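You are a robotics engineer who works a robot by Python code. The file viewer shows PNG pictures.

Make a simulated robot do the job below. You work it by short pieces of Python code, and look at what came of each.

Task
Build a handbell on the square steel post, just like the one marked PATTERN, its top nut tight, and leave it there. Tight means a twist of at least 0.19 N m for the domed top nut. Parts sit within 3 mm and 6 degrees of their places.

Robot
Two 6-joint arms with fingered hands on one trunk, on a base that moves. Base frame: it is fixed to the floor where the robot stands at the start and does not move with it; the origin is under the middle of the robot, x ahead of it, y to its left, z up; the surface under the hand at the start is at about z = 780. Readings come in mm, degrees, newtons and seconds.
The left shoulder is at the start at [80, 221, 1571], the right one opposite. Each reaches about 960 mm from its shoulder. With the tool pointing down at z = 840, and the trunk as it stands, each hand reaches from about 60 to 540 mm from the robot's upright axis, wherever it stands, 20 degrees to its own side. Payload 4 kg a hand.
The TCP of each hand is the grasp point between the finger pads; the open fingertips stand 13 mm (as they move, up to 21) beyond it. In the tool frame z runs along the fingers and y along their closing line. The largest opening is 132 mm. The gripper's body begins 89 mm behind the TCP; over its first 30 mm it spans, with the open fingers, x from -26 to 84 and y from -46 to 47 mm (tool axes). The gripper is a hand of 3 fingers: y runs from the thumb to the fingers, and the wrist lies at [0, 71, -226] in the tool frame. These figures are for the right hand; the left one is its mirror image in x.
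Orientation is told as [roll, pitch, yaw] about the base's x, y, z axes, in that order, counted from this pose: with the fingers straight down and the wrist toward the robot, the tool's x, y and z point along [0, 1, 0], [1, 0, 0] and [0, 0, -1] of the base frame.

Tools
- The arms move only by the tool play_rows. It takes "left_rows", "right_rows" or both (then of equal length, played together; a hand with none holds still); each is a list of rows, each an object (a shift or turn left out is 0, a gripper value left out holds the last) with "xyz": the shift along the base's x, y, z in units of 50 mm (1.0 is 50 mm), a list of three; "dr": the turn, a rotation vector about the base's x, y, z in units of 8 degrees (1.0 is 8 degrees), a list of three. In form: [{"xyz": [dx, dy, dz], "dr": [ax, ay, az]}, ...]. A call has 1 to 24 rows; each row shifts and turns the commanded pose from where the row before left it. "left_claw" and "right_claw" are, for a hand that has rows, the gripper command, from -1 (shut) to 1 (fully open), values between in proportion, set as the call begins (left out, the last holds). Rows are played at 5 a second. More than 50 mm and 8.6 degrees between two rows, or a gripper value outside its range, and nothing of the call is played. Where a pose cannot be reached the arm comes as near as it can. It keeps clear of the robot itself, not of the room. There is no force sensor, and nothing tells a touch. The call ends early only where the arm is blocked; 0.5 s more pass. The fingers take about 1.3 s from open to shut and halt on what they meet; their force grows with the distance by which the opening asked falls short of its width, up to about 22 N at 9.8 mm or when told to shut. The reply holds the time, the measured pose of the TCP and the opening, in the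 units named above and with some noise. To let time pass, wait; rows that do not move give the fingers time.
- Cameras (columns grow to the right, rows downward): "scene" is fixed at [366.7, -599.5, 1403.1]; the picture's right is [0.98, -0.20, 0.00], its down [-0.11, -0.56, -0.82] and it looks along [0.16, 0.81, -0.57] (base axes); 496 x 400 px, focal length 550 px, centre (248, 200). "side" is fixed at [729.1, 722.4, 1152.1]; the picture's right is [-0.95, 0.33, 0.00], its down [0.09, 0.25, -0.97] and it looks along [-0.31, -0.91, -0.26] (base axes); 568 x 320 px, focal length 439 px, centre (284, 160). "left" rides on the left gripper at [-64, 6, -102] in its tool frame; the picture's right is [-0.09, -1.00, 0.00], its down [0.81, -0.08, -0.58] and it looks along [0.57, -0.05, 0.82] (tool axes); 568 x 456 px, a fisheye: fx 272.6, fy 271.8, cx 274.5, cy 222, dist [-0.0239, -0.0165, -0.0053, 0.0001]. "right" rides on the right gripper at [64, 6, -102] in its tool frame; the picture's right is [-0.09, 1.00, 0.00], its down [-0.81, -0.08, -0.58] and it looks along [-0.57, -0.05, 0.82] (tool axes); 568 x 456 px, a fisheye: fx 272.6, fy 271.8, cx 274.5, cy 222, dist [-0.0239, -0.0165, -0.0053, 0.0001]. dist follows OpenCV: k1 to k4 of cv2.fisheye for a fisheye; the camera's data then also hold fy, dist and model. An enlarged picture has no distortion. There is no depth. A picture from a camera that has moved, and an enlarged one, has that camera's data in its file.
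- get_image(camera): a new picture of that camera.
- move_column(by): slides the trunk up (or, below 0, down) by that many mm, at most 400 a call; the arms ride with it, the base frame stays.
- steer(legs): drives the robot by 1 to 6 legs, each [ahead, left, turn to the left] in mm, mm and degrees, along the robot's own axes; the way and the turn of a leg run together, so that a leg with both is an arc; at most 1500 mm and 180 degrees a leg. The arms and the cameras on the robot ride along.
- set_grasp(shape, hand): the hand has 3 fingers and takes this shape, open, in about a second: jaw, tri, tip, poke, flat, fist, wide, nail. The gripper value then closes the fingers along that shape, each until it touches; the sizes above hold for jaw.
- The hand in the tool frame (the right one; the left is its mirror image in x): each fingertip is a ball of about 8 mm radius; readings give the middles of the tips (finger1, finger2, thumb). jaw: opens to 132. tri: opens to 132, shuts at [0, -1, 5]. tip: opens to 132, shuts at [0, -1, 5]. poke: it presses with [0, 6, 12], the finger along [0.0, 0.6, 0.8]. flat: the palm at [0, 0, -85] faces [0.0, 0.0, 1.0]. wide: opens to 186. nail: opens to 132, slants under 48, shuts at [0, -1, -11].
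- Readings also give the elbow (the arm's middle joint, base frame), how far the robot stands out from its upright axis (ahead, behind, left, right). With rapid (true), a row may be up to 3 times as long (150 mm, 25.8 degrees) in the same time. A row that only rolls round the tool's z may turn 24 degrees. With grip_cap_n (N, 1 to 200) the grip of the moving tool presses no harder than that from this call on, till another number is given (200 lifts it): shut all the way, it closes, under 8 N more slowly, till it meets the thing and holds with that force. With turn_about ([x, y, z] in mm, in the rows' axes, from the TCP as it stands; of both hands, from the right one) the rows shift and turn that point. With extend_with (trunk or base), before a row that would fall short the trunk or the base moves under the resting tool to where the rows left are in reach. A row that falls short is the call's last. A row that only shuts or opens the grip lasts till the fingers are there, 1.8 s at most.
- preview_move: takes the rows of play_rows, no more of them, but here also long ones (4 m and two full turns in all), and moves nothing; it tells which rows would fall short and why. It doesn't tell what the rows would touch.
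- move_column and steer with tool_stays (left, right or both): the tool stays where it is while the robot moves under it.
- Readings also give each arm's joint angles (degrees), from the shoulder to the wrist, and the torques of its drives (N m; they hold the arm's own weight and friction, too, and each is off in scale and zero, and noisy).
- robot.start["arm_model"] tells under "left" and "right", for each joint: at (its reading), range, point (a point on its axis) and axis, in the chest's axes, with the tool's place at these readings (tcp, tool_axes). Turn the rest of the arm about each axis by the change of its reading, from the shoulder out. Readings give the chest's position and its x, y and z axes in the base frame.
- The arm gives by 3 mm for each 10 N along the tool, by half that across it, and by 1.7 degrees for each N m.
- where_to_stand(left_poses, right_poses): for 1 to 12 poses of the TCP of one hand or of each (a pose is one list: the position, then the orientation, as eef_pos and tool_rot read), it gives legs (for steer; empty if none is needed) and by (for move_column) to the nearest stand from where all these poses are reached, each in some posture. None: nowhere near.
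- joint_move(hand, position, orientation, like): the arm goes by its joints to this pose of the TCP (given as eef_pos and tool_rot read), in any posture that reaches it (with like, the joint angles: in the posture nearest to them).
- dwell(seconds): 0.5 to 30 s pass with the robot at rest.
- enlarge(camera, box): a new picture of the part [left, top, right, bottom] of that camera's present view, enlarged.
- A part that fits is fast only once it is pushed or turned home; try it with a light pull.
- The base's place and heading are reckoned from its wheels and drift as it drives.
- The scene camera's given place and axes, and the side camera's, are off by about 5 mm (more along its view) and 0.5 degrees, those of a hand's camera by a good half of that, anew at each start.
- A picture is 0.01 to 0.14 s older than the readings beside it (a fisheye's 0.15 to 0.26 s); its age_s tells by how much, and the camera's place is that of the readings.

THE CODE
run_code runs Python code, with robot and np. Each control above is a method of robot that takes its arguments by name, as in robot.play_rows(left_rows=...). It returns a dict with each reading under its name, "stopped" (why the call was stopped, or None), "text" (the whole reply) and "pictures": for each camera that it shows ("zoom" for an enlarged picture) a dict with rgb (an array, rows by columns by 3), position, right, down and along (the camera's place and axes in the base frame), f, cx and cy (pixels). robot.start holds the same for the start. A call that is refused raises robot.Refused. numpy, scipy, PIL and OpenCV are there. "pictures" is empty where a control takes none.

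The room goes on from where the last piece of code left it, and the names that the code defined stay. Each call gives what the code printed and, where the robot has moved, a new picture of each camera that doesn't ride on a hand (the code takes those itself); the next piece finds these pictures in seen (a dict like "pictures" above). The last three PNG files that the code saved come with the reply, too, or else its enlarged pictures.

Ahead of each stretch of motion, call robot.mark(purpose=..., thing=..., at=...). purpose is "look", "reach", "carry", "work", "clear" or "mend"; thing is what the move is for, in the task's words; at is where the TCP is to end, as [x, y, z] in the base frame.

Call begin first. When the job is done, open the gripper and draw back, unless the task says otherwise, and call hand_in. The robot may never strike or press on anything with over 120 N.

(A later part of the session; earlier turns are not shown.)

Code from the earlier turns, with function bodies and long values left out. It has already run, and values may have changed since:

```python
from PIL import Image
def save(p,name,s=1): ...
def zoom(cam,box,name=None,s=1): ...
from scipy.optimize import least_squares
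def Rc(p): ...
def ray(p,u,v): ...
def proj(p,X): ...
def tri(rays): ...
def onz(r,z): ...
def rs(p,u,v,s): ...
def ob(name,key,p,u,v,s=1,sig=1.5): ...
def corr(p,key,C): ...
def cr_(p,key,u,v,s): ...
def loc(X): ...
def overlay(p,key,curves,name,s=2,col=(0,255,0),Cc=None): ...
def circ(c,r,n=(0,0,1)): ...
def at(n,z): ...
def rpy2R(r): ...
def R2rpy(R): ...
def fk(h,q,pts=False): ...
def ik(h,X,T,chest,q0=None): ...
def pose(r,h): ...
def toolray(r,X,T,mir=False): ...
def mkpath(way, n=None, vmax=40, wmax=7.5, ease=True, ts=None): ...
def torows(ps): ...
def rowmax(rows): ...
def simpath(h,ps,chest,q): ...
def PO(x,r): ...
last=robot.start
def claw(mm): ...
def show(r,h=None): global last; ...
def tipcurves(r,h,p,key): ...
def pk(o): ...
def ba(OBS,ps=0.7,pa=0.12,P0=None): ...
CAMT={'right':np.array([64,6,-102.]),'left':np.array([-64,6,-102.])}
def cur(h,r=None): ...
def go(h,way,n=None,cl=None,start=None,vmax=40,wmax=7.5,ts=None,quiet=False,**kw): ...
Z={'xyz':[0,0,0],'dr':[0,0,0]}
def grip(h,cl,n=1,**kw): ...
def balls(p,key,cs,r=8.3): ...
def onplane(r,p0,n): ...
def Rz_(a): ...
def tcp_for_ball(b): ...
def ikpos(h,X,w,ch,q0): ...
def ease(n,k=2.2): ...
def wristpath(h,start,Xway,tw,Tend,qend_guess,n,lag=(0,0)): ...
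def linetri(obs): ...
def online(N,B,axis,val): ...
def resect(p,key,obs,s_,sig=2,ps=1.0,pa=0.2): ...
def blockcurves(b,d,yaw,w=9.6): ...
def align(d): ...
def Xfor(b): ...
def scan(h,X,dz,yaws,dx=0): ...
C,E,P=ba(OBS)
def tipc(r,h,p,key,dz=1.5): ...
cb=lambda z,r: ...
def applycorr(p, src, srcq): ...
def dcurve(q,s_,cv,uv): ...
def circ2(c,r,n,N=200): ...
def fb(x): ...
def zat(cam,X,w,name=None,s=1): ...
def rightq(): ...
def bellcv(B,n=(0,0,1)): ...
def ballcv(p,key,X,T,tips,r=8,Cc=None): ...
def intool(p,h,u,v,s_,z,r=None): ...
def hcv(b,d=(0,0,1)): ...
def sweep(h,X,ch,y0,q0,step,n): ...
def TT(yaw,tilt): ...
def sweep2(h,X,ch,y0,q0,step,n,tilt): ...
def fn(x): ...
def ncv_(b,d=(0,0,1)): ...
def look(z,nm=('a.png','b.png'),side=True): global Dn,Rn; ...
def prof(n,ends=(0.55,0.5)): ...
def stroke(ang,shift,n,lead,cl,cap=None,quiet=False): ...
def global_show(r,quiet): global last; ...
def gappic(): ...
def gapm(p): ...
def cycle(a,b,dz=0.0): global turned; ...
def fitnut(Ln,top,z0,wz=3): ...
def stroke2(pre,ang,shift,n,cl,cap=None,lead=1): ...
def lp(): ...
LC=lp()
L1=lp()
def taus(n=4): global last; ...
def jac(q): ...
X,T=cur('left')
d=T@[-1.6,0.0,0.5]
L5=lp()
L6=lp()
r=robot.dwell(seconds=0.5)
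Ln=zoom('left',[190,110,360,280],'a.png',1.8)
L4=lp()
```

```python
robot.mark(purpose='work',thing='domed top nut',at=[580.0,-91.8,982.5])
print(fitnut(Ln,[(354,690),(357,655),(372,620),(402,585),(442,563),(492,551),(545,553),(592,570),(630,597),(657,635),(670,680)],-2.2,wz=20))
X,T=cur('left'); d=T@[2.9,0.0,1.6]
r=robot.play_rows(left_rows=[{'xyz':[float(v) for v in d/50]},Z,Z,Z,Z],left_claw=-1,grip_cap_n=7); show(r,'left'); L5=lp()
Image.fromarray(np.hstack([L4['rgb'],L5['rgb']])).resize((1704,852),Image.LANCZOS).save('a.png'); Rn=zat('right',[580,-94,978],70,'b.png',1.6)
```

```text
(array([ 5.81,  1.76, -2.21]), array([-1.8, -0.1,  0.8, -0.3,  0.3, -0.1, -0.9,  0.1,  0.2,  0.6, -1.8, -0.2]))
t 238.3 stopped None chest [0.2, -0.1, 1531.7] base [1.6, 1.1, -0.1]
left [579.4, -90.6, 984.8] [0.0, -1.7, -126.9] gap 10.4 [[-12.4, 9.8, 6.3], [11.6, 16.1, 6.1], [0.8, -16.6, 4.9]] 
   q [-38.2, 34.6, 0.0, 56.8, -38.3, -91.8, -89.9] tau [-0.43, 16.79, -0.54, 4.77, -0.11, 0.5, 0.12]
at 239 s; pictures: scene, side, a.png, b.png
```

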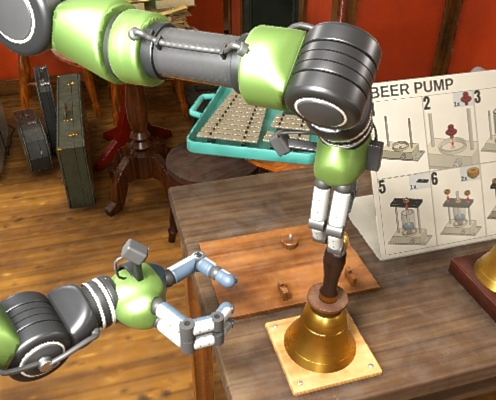

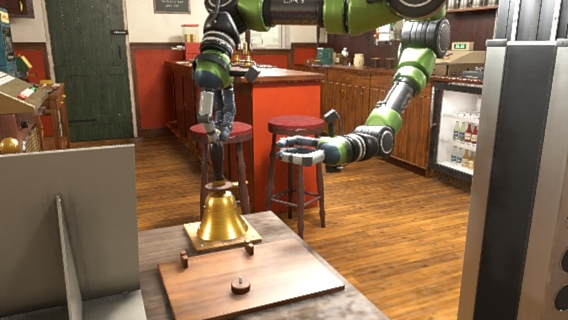

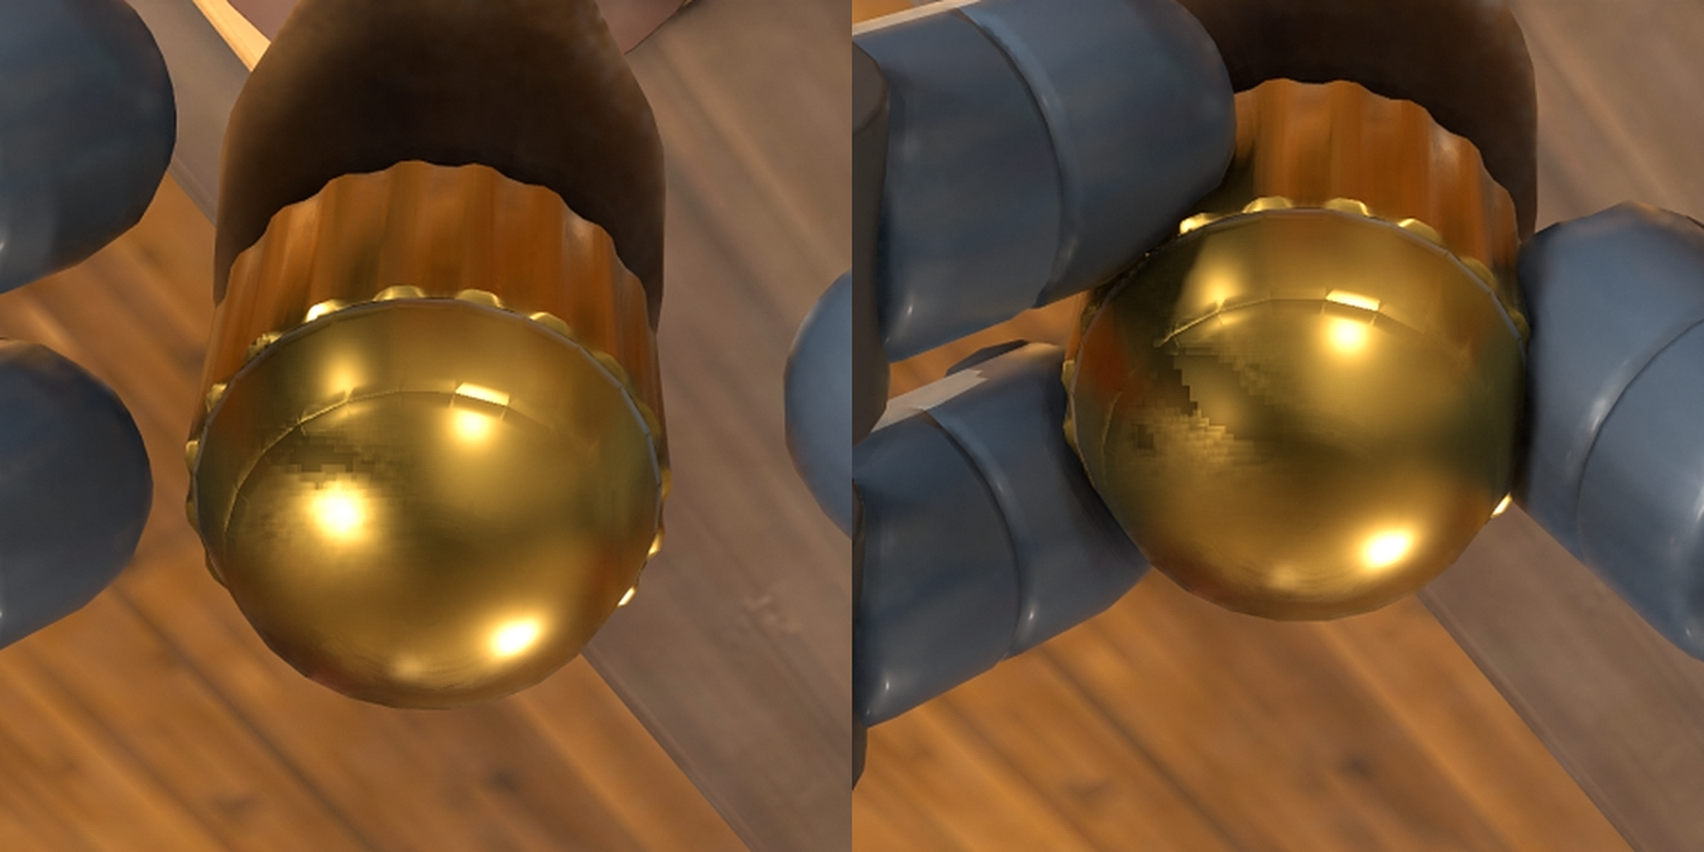

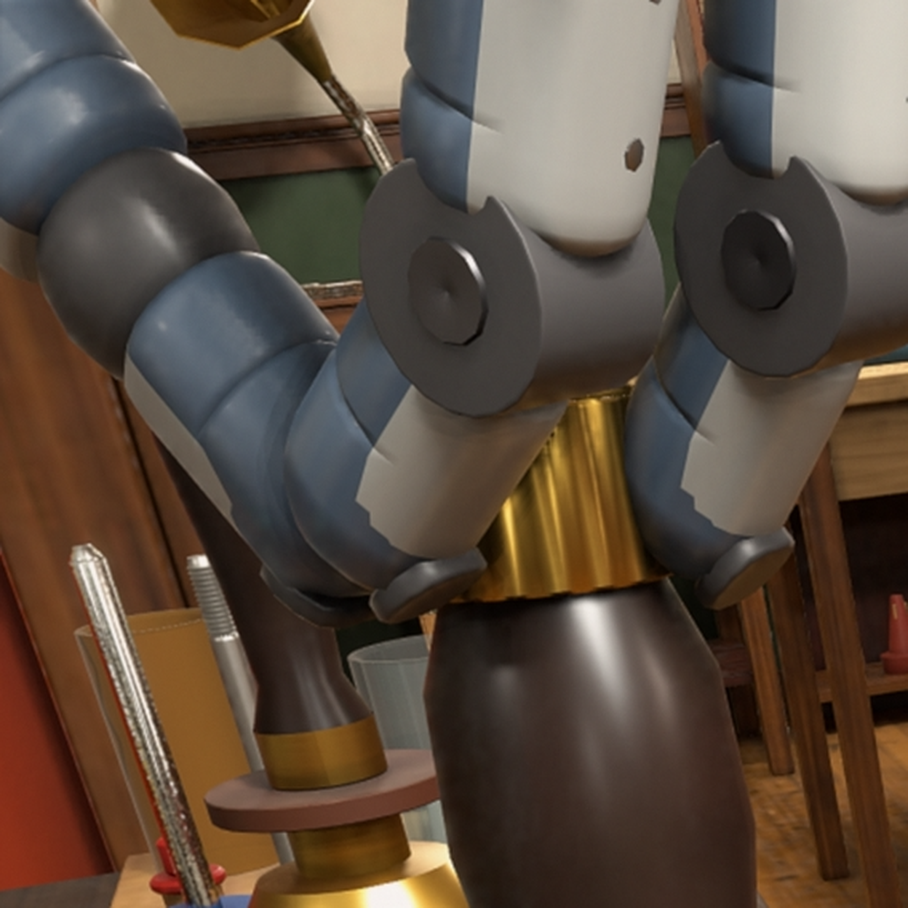

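```python
r=robot.dwell(seconds=0.5); show(r,'left'); print(r['text'][:200])
Ln=zoom('left',[190,110,360,280],'a.png',1.8); Rn=zat('right',[580,-94,978],70,'b.png',1.6); Dx=zat('side',[580,-94,900],250,'c.png',2.0)
```

```text
t 242.0 stopped None chest [0.6, -0.1, 1531.7] base [1.6, 1.1, -0.1]
left [580.9, -90.6, 986.3] [0.2, -1.9, -126.6] gap 13.6 [[-12.2, 4.3, 4.3], [12.3, 18.4, 4.4], [-0.9, -13.7, 3.2]] 
   q [-38.1, 34.5, 0.0, 56.8, -38.2, -91.8, -89.6] tau [-0.24, 16.28, -0.58, 3.95, 0.24, 1.12, 0.18]
time: 242.0
left_eef_pos: [580.9, -90.6, 986.3]
left_tool_rot: [0.2, -1.9, -126.6]
left_finger_gap: 13.6
left_shape: jaw
left_fingertips: [[-12.2, 4.3, 4.3], [12.3, 18.4, 4.4], [-0.9, -13.7, 3.2]]
lef
at 243 s; pictures: scene, side, a.png, b.png, c.png
```

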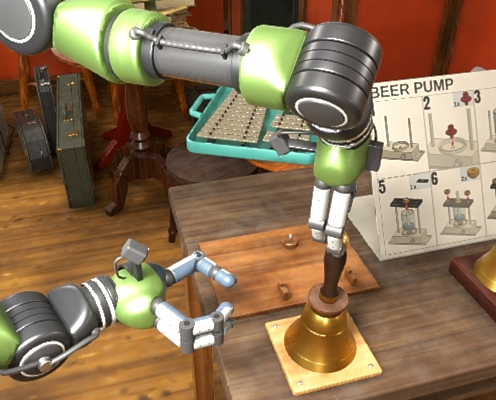

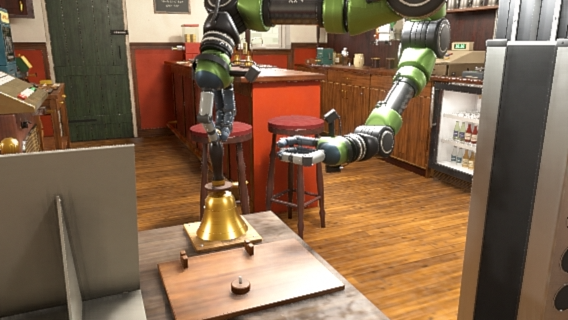

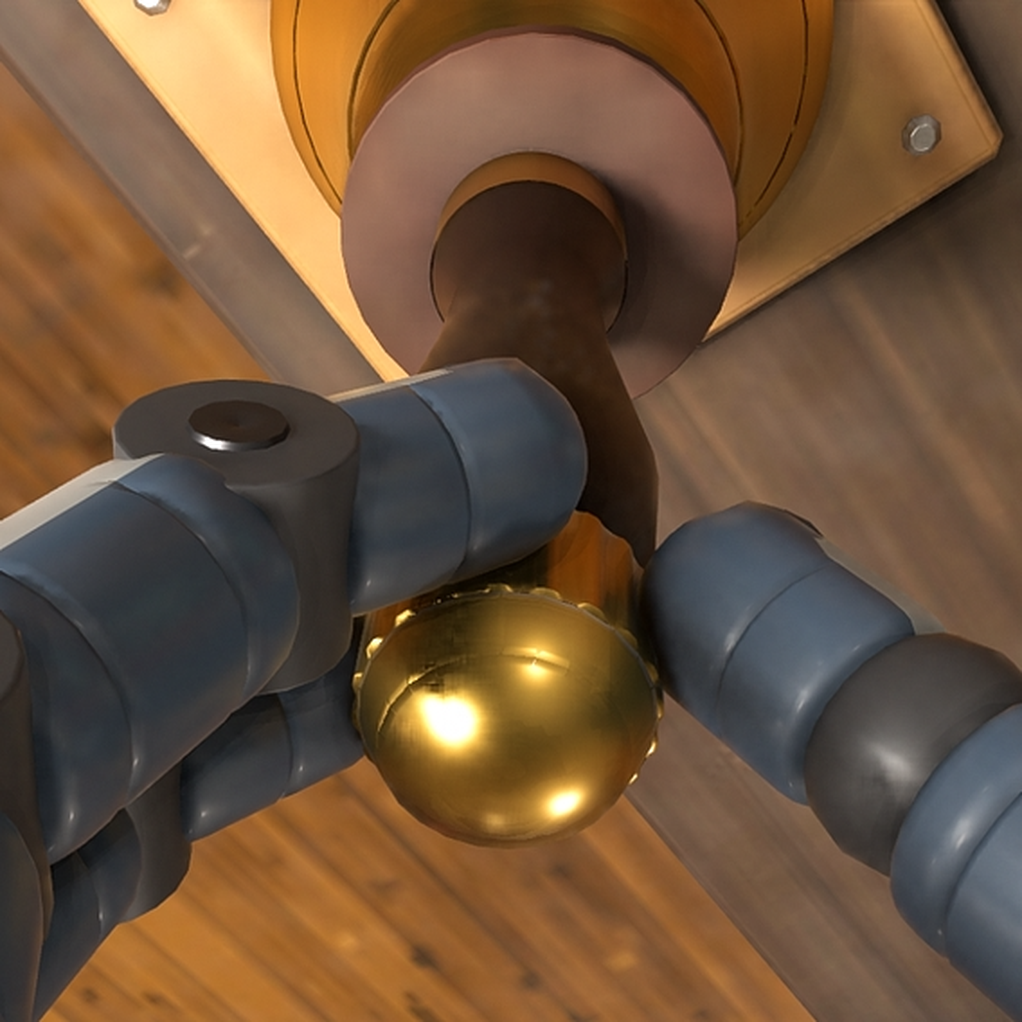

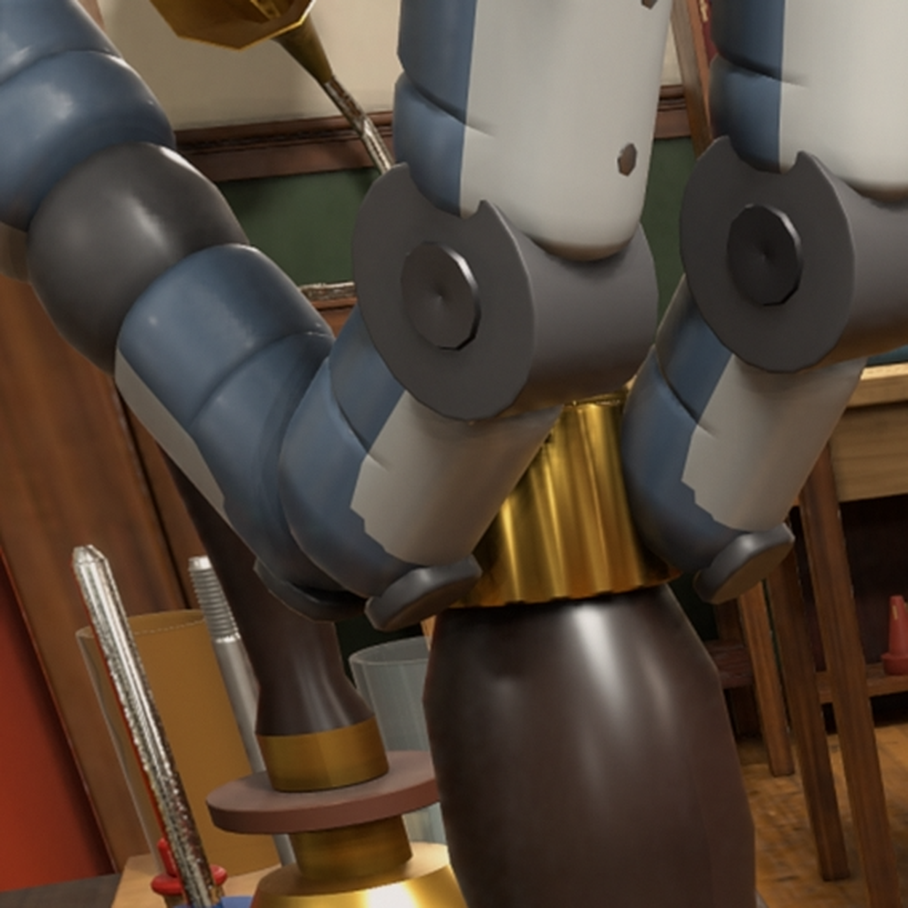

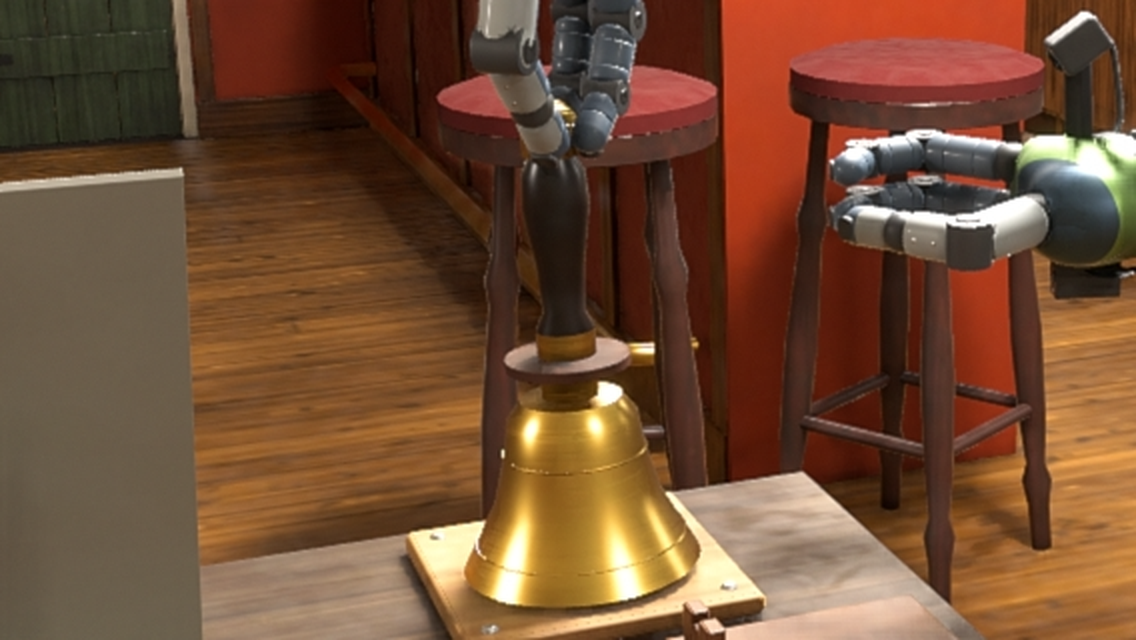

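```python
robot.mark(purpose='mend',thing='domed top nut',at=[580.0,-91.8,982.5])
r=grip('left',claw(33),1)
r=robot.dwell(seconds=1.0); show(r,'left')
Ln=zoom('left',[190,110,360,280],'a.png',1.8); L4=lp(); save(L4,'b.png',1.5); print(cur('left')[0]); Rn=zat('right',[580,-94,978],70,'c.png',1.6)
```

```text
t 244.5 stopped None chest [2.3, 0.3, 1532.3] base [1.7, 1.0, -0.1]
left [580.8, -91.4, 982.8] [0.0, -1.7, -126.9] gap 32.4 [[-11.8, 23.3, 5.3], [11.7, 24.1, 4.2], [0.0, -25.7, 4.3]] 
   q [-38.2, 34.5, 0.0, 56.5, -38.3, -91.5, -89.5] tau [0.38, 19.44, -0.43, 6.81, -0.5, 0.0, -0.1]
t 245.5 stopped None chest [2.5, 0.2, 1532.3] base [1.6, 1.1, -0.1]
left [581.1, -91.3, 982.8] [0.0, -1.7, -126.9] gap 32.7 [[-12.8, 25.4, 5.1], [11.7, 24.1, 4.2], [0.0, -25.7, 4.3]] 
   q [-38.2, 34.5, 0.0, 56.5, -38.3, -91.5, -89.5] tau [0.58, 20.19, -0.57, 6.68, -0.52, 0.07, 0.04]
[580.88 -91.78 982.98]
at 245 s; pictures: scene, side, a.png, b.png, c.png
```

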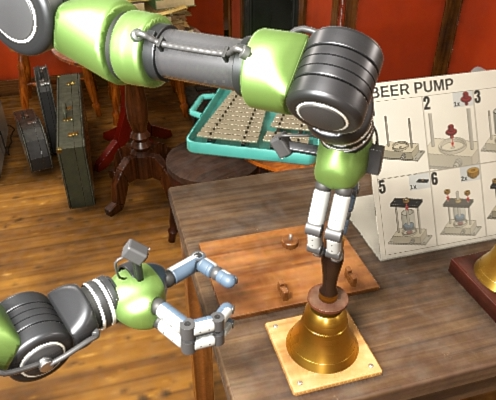

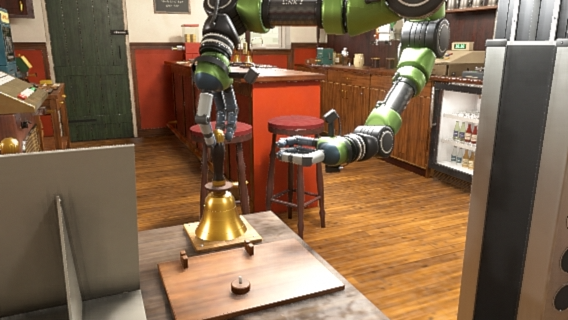

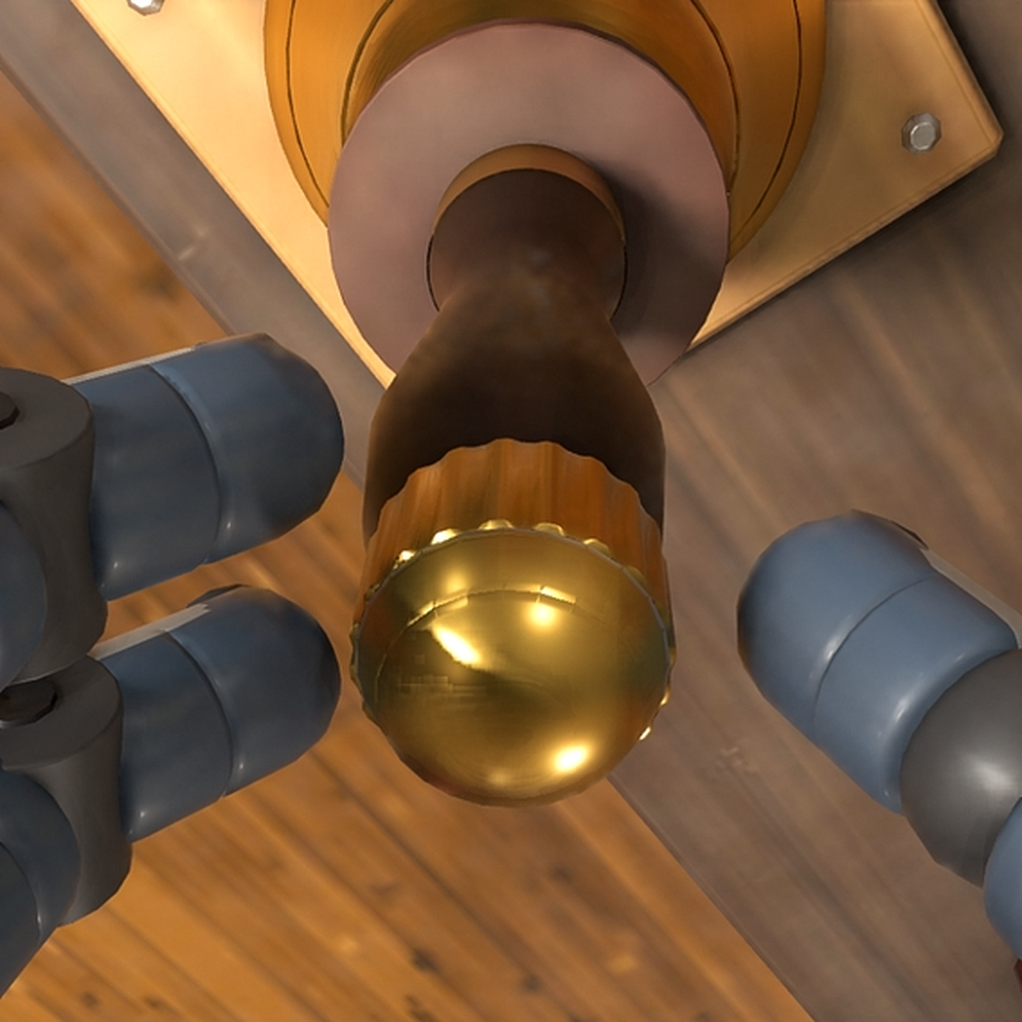

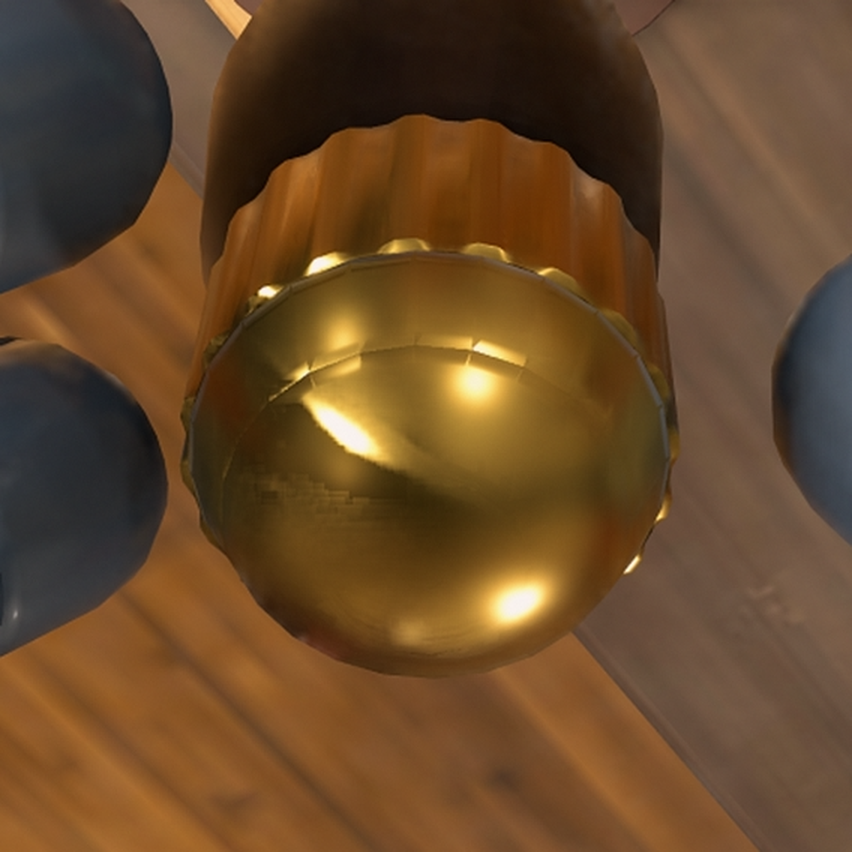

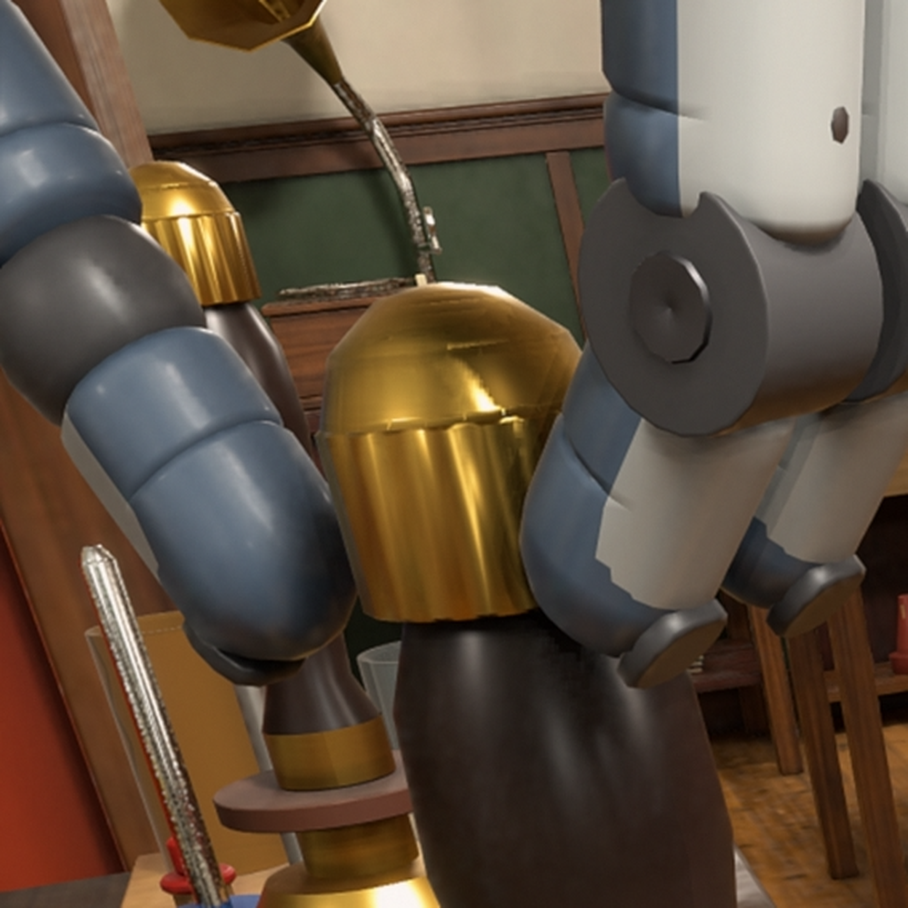

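```python
def fitnut2(p,top,z0,s_,wz=20):
    X,T=pose(last,'left'); q=dict(p)
    # tool-frame fit that does not depend on where the hand was
    Rcam=Rc(p); Tp=Rcam.T@Rc_tool
    Xc=np.array(p['position'])-Tp@CAMT['left']; Lq=corr(p,'left',C)
    def fn(x): return np.r_[dcurve(Lq,s_,circ2(Xc+Tp@x,12.55,[0,0,1]),np.array(top,float)),(x[2]-z0)*wz]
    o=least_squares(fn,[0,1.5,z0]); return o.x.round(2),np.abs(o.fun).max().round(1)
X,T=pose(last,'left'); Rc_tool=Rc(L4)@T
print('now',fitnut2(L4,[(181,465),(183,405),(208,342),(260,287),(325,253),(404,238),(487,243),(560,268),(622,312),(662,370),(680,440)],-3.3,1.5))
print('L1',fitnut2(L1,[(176,420),(183,355),(215,295),(275,248),(345,221),(425,213),(505,226),(573,257),(630,310),(667,390)],-1.9,1.5))
print('LC (ran out to -x)',fitnut2(LC,[(187,410),(195,348),(228,277),(288,226),(358,197),(436,187),(516,196),(588,228),(645,280),(680,345),(692,410)],-1.5,1.5))
```

```text
now (array([ 2.26,  2.47, -3.41]), np.float64(5.7))
L1 (array([ 1.78,  2.96, -1.96]), np.float64(5.3))
LC (ran out to -x) (array([ 0.46,  2.17, -1.66]), np.float64(9.7))
at 245 s; pictures: none, as the robot has not moved
```

```python
robot.mark(purpose='work',thing='domed top nut',at=[580.9,-91.8,983.0])
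r=grip('left',-1,1,grip_cap_n=13); r=robot.dwell(seconds=0.5); show(r,'left'); L5=lp()
Image.fromarray(np.hstack([L4['rgb'],L5['rgb']])).resize((1704,852),Image.LANCZOS).save('a.png'); Rn=zat('right',[580,-94,978],70,'b.png',1.6)
```

```text
t 246.9 stopped None chest [2.2, -1.7, 1531.0] base [1.6, 1.1, -0.1]
left [582.6, -92.9, 987.0] [0.2, -1.6, -127.0] gap 8.7 [[-11.6, 17.1, 6.1], [12.5, 9.8, 4.6], [-1.0, -16.1, 4.9]] 
   q [-38.2, 34.7, 0.0, 56.8, -38.4, -91.7, -89.8] tau [0.3, 13.34, -0.15, 2.3, 0.35, -0.3, -0.09]
t 247.5 stopped None chest [3.7, -0.8, 1531.0] base [1.7, 1.1, -0.1]
left [584.6, -92.0, 984.0] [-0.1, -1.8, -127.3] gap 9.0 [[-11.7, 22.5, 5.7], [12.4, -5.3, -1.1], [0.3, -6.3, 1.1]] 
   q [-38.0, 34.8, 0.0, 56.4, -38.2, -91.4, -90.1] tau [-2.19, 13.52, -0.18, 3.89, 0.81, -1.1, -0.36]
at 248 s; pictures: scene, side, a.png, b.png
```

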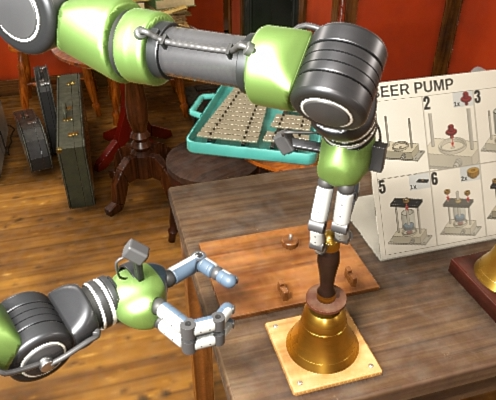

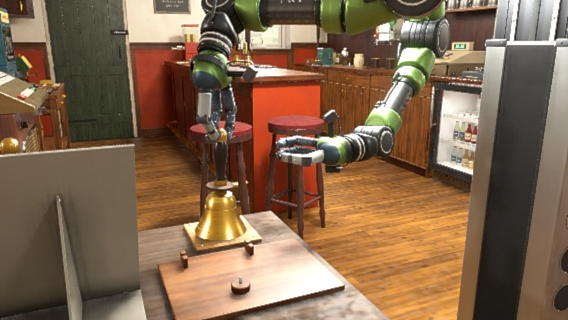

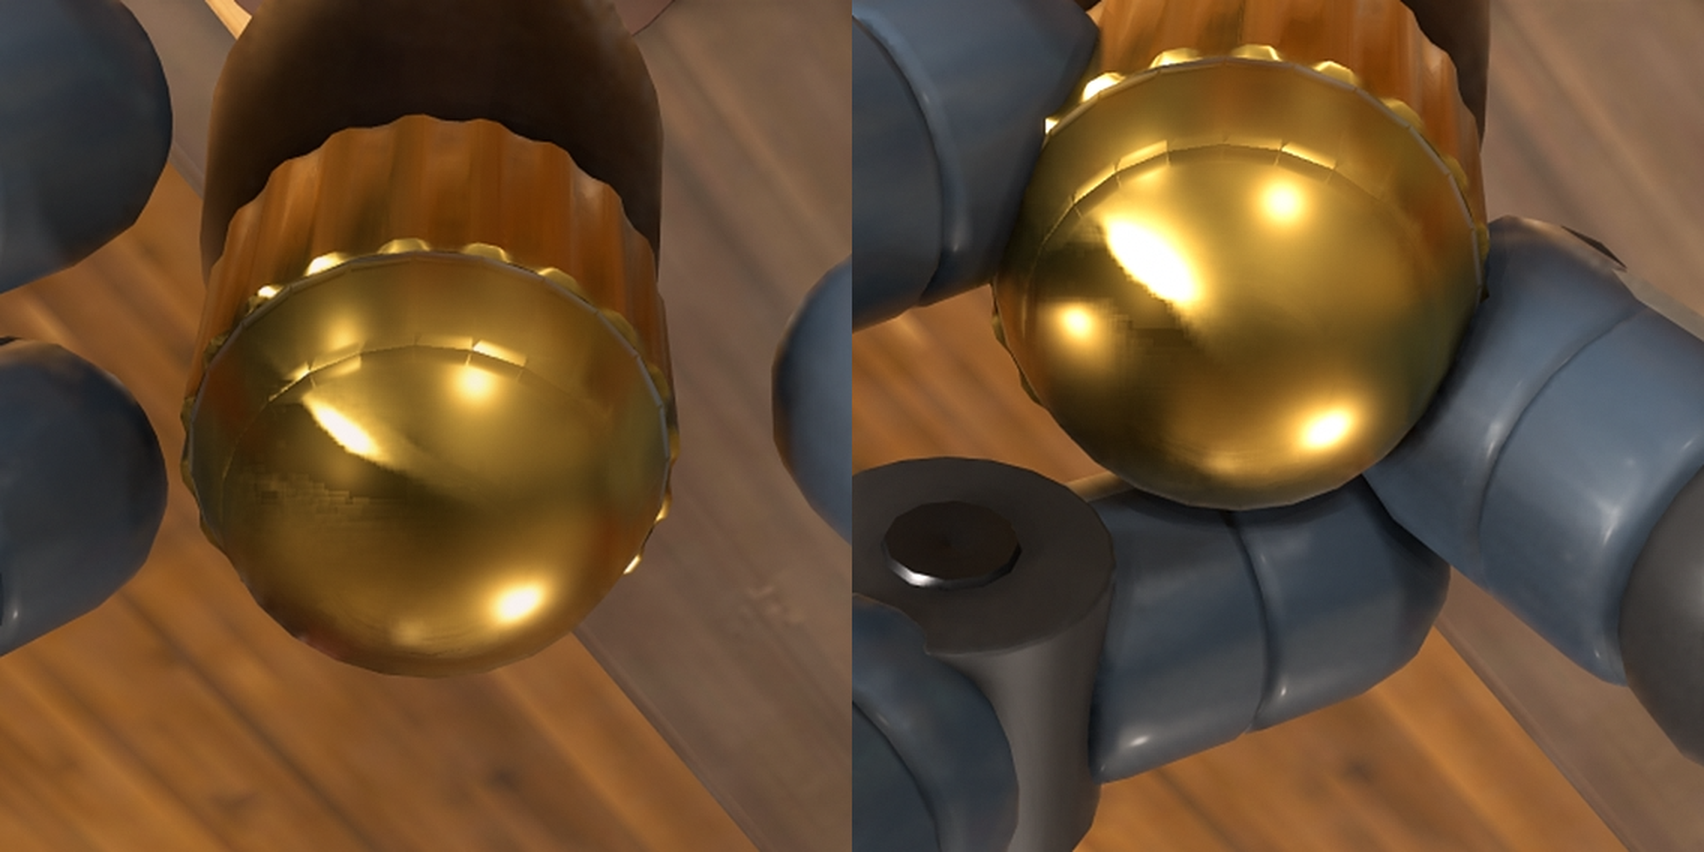

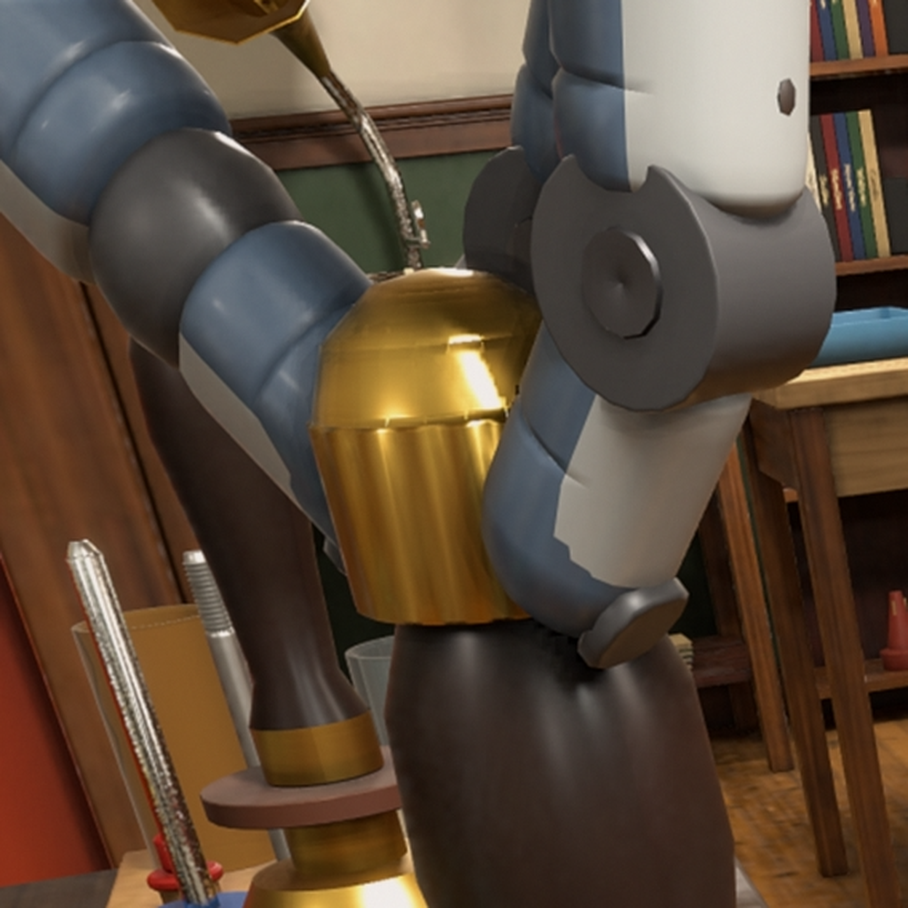

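```python
robot.mark(purpose='mend',thing='domed top nut',at=[580.5,-91.5,987.3])
r=robot.play_rows(left_rows=[Z,Z,{'xyz':[0,0,2.3/50]},{'xyz':[0,0,2.1/50]}],left_claw=claw(33)); show(r,'left')
r=robot.dwell(seconds=0.5); show(r,'left')
L4=lp(); save(L4,'b.png',1.5); print(cur('left')[0]); Rn=zat('right',[580,-94,978],70,'c.png',1.6)
```

```text
t 250.4 stopped None chest [3.2, -1.0, 1531.0] base [1.6, 1.1, -0.1]
left [581.8, -90.3, 986.6] [0.0, -1.8, -126.8] gap 32.8 [[-11.8, 24.0, 4.6], [12.8, 25.5, 5.8], [0.1, -25.2, 3.3]] 
   q [-38.2, 34.3, 0.0, 57.5, -38.3, -92.1, -90.0] tau [0.27, 19.42, -0.52, 7.17, -0.52, -0.08, -0.03]
t 251.0 stopped None chest [2.2, -1.4, 1531.6] base [1.6, 1.1, -0.1]
left [582.1, -92.4, 986.5] [0.0, -1.8, -126.8] gap 32.5 [[-11.8, 24.0, 4.6], [11.5, 25.2, 5.5], [0.1, -25.2, 3.3]] 
   q [-38.2, 34.5, 0.0, 57.2, -38.3, -92.0, -89.9] tau [0.78, 19.69, -0.75, 6.51, -0.44, 0.02, 0.01]
[581.36 -93.15 986.18]
at 251 s; pictures: scene, side, b.png, c.png
```

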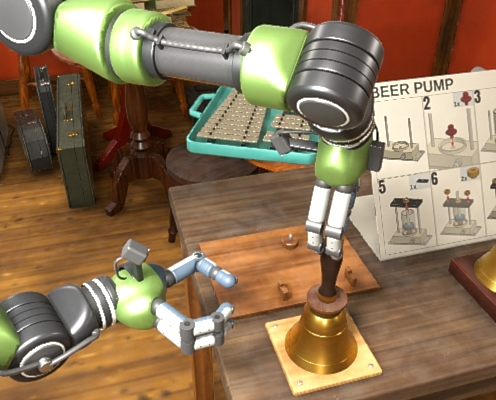

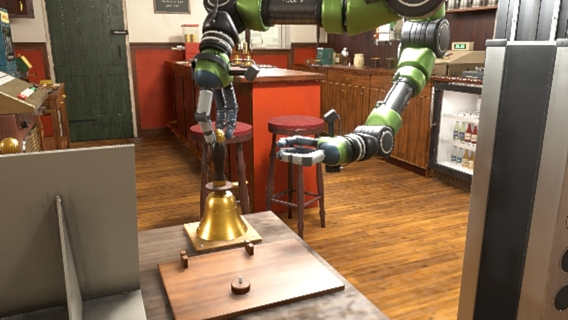

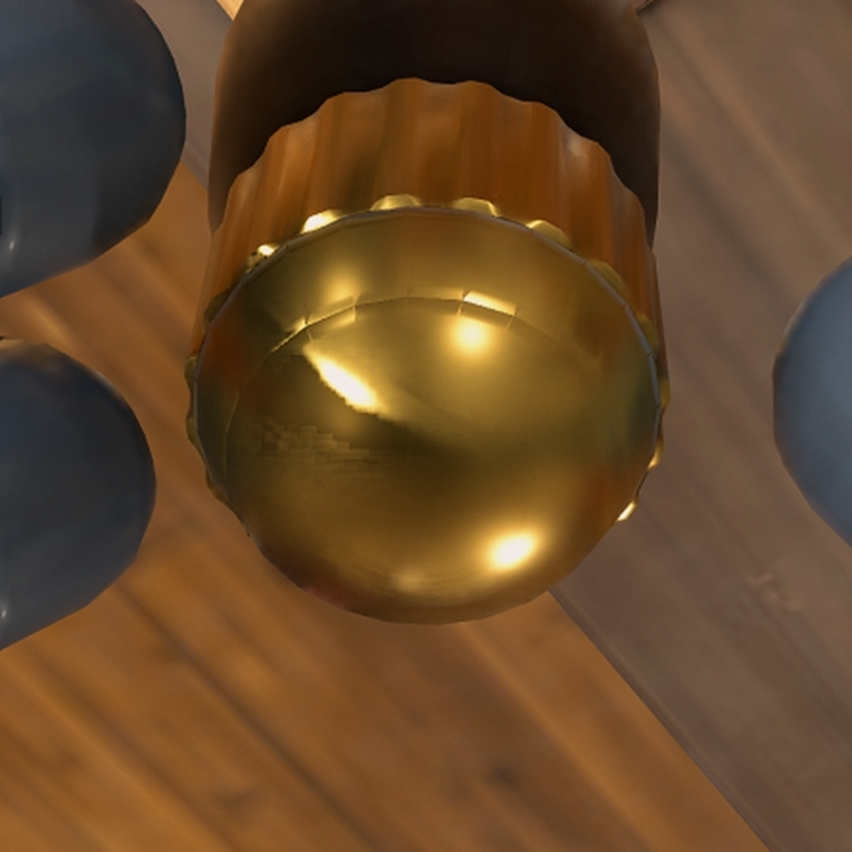

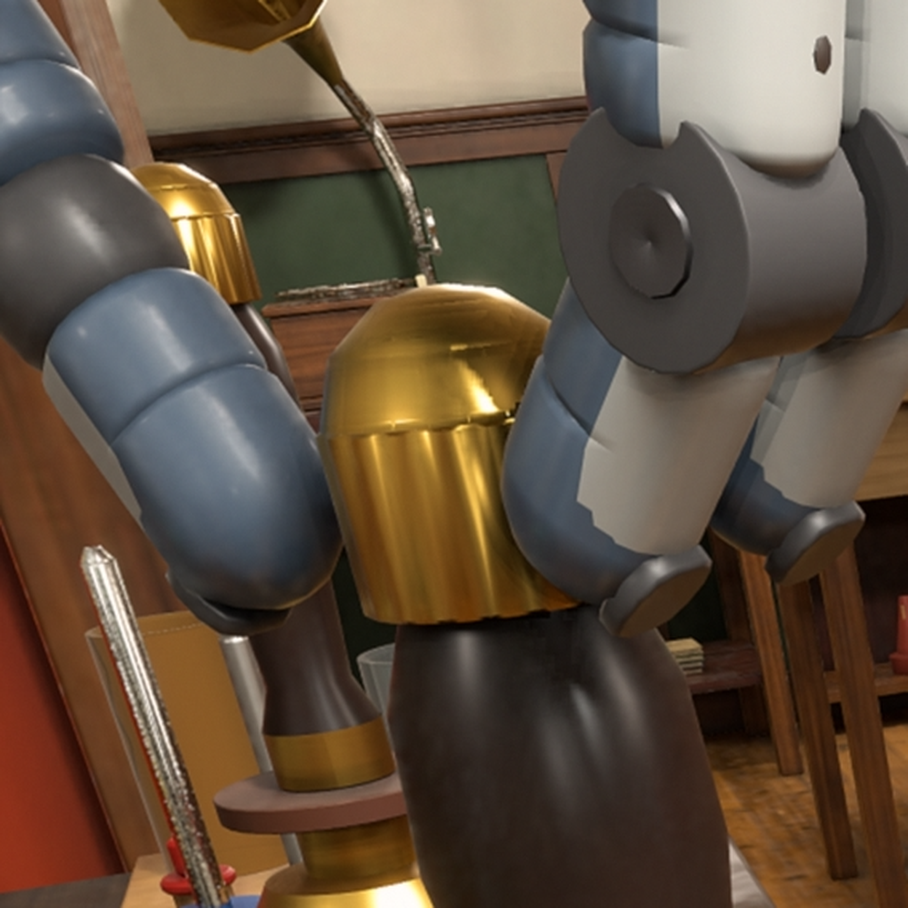

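```python
L5=lp(); save(L5,'L5.png',1.5)
G=gappic()
pl=robot.get_image(camera='left')['pictures']['left']; save(pl,'l_full.png',1.5)
print(cur('left'))
show(last)
```

```text
(array([581.36, -93.15, 986.18]), array([[ 0.8 , -0.6 , -0.02],
       [-0.6 , -0.8 , -0.03],
       [ 0.  ,  0.03, -1.  ]]))
t 251.0 stopped None chest [2.2, -1.4, 1531.6] base [1.6, 1.1, -0.1]
left [582.1, -92.4, 986.5] [0.0, -1.8, -126.8] gap 32.5 [[-11.8, 24.0, 4.6], [11.5, 25.2, 5.5], [0.1, -25.2, 3.3]] 
   q [-38.2, 34.5, 0.0, 57.2, -38.3, -92.0, -89.9] tau [0.78, 19.69, -0.75, 6.51, -0.44, 0.02, 0.01]
right [454.4, -122.2, 933.1] [89.0, -0.4, -103.5] gap 44.3 [[12.1, 30.4, -10.8], [-11.8, 30.5, -10.7], [-0.6, -30.5, -12.2]] 
   q [-31.7, -20.7, 0.0, 75.4, 9.2, 34.6, 82.6] tau [-0.33, 2.2, 0.24, 4.9, -0.27, 1.25, -0.06]
at 251 s; pictures: L5.png, l_full.png
```

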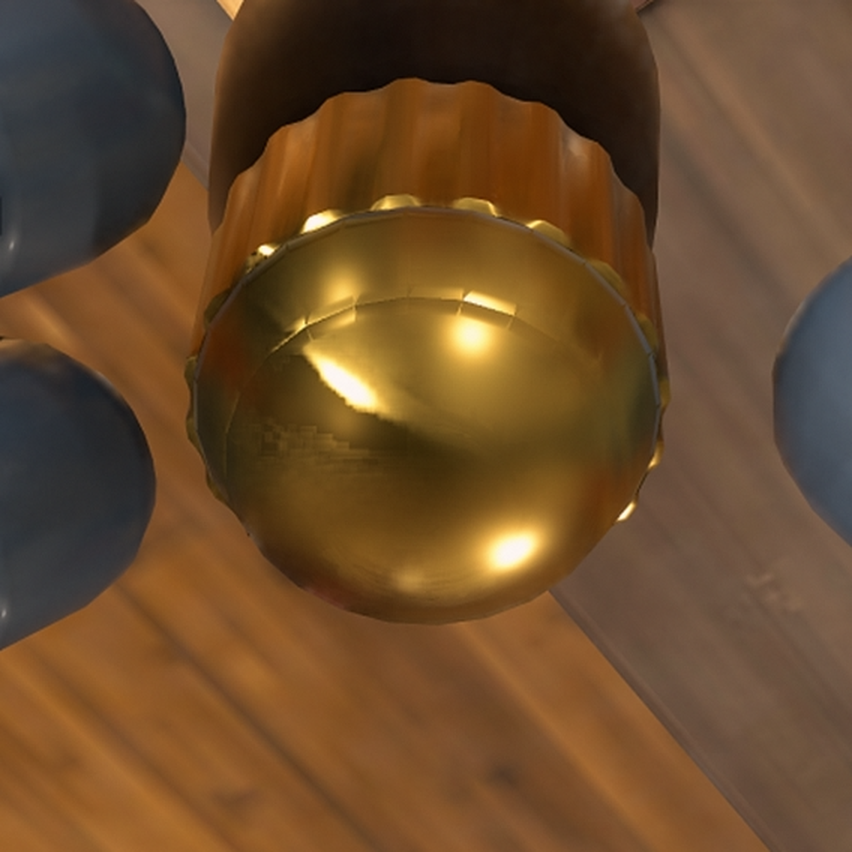

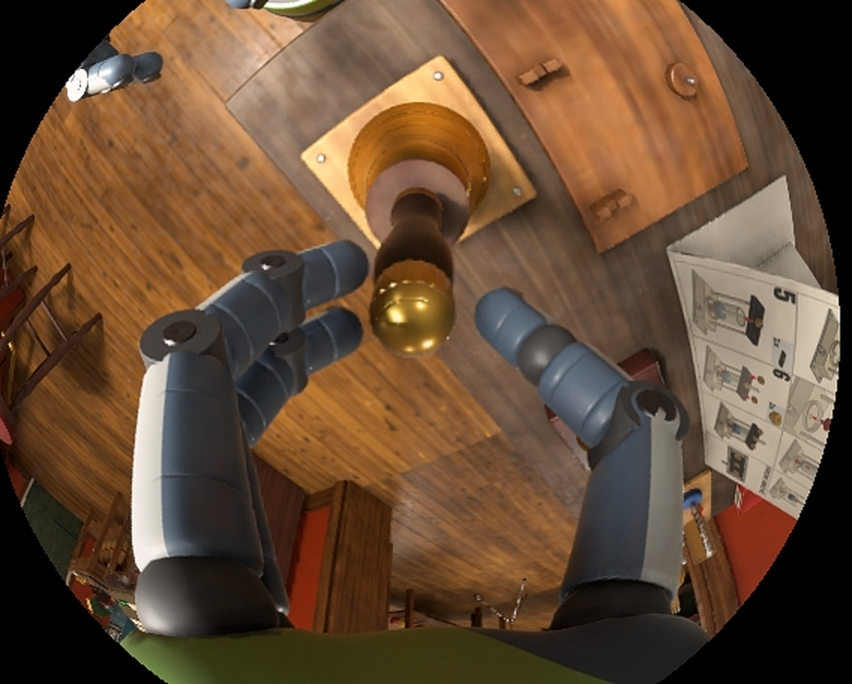

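```python
pts=[(186,400),(188,365),(213,300),(258,248),(320,213),(398,195),(477,198),(549,222),(608,265),(650,325),(669,395)]
print(fitnut2(L5,pts,0.0,1.5), fitnut2(L5,pts,0.0,1.5,wz=0.1))
G=zat('right',[580,-94,982],90); save(G,'G.png',1.5)
S=zat('side',[580,-94,930],260); save(S,'S.png',1.5)
```

```text
(array([ 1.81,  2.64, -0.02]), np.float64(2.1)) (array([ 1.56,  2.66, -0.55]), np.float64(1.2))
at 251 s; pictures: G.png, S.png
```

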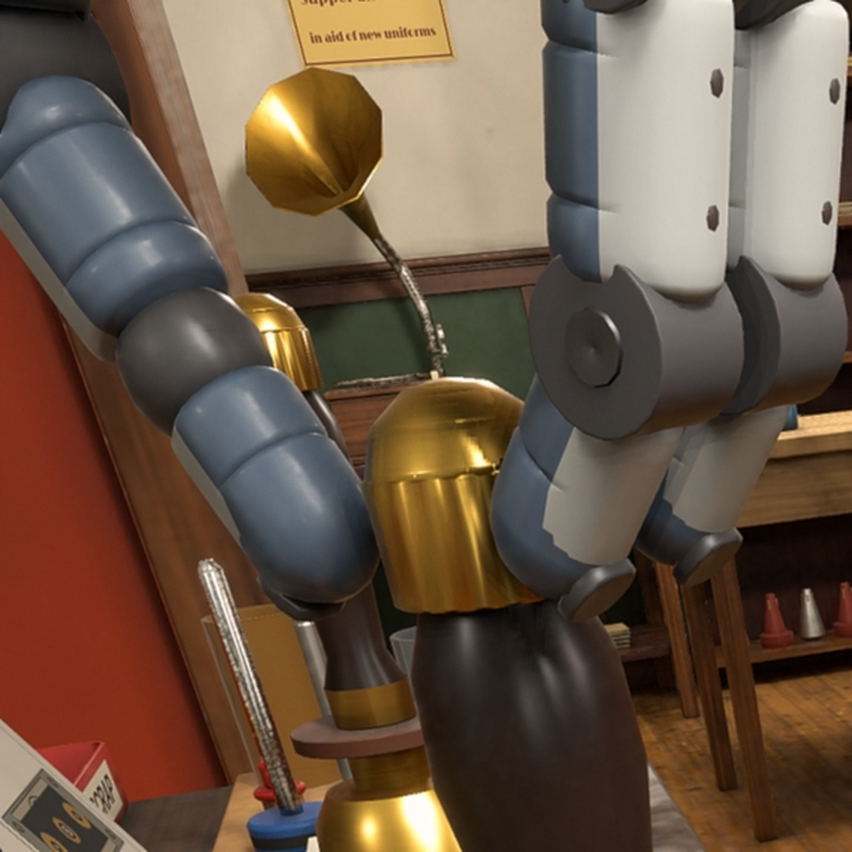

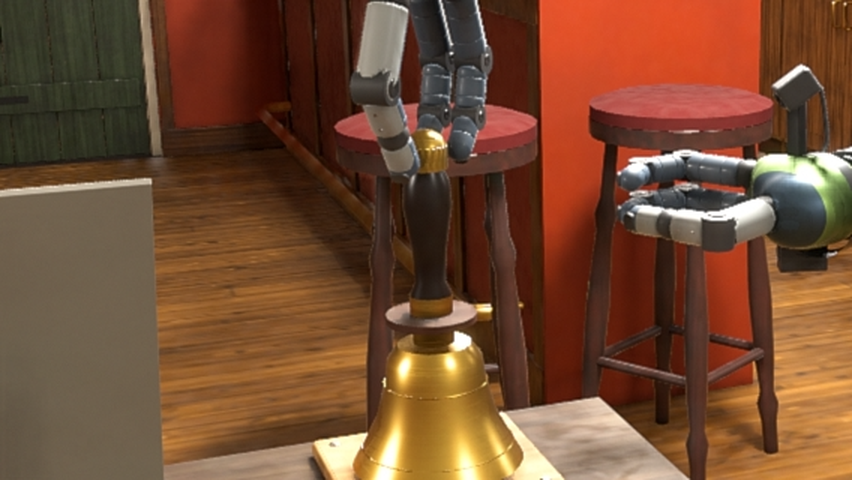

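```python
robot.mark(purpose='reach',thing='domed top nut',at=[581.4,-93.2,987.2])
r=robot.play_rows(left_rows=[{'xyz':[0,0,0.9/50]}]); show(r,'left')
L6=lp(); save(L6,'L6.png',1.5)
print(cur('left')[0])
```

```text
t 251.5 stopped None chest [2.1, -1.4, 1531.6] base [1.6, 1.1, -0.1]
left [580.4, -92.0, 988.5] [0.0, -1.8, -126.8] gap 32.5 [[-11.8, 24.0, 4.6], [11.5, 25.2, 5.5], [0.1, -25.2, 3.3]] 
   q [-38.2, 34.3, 0.0, 57.6, -38.3, -92.2, -90.1] tau [0.15, 18.89, -0.42, 7.1, -0.53, -0.05, -0.05]
[579.81 -91.8  988.33]
at 251 s; pictures: scene, side, L6.png
```

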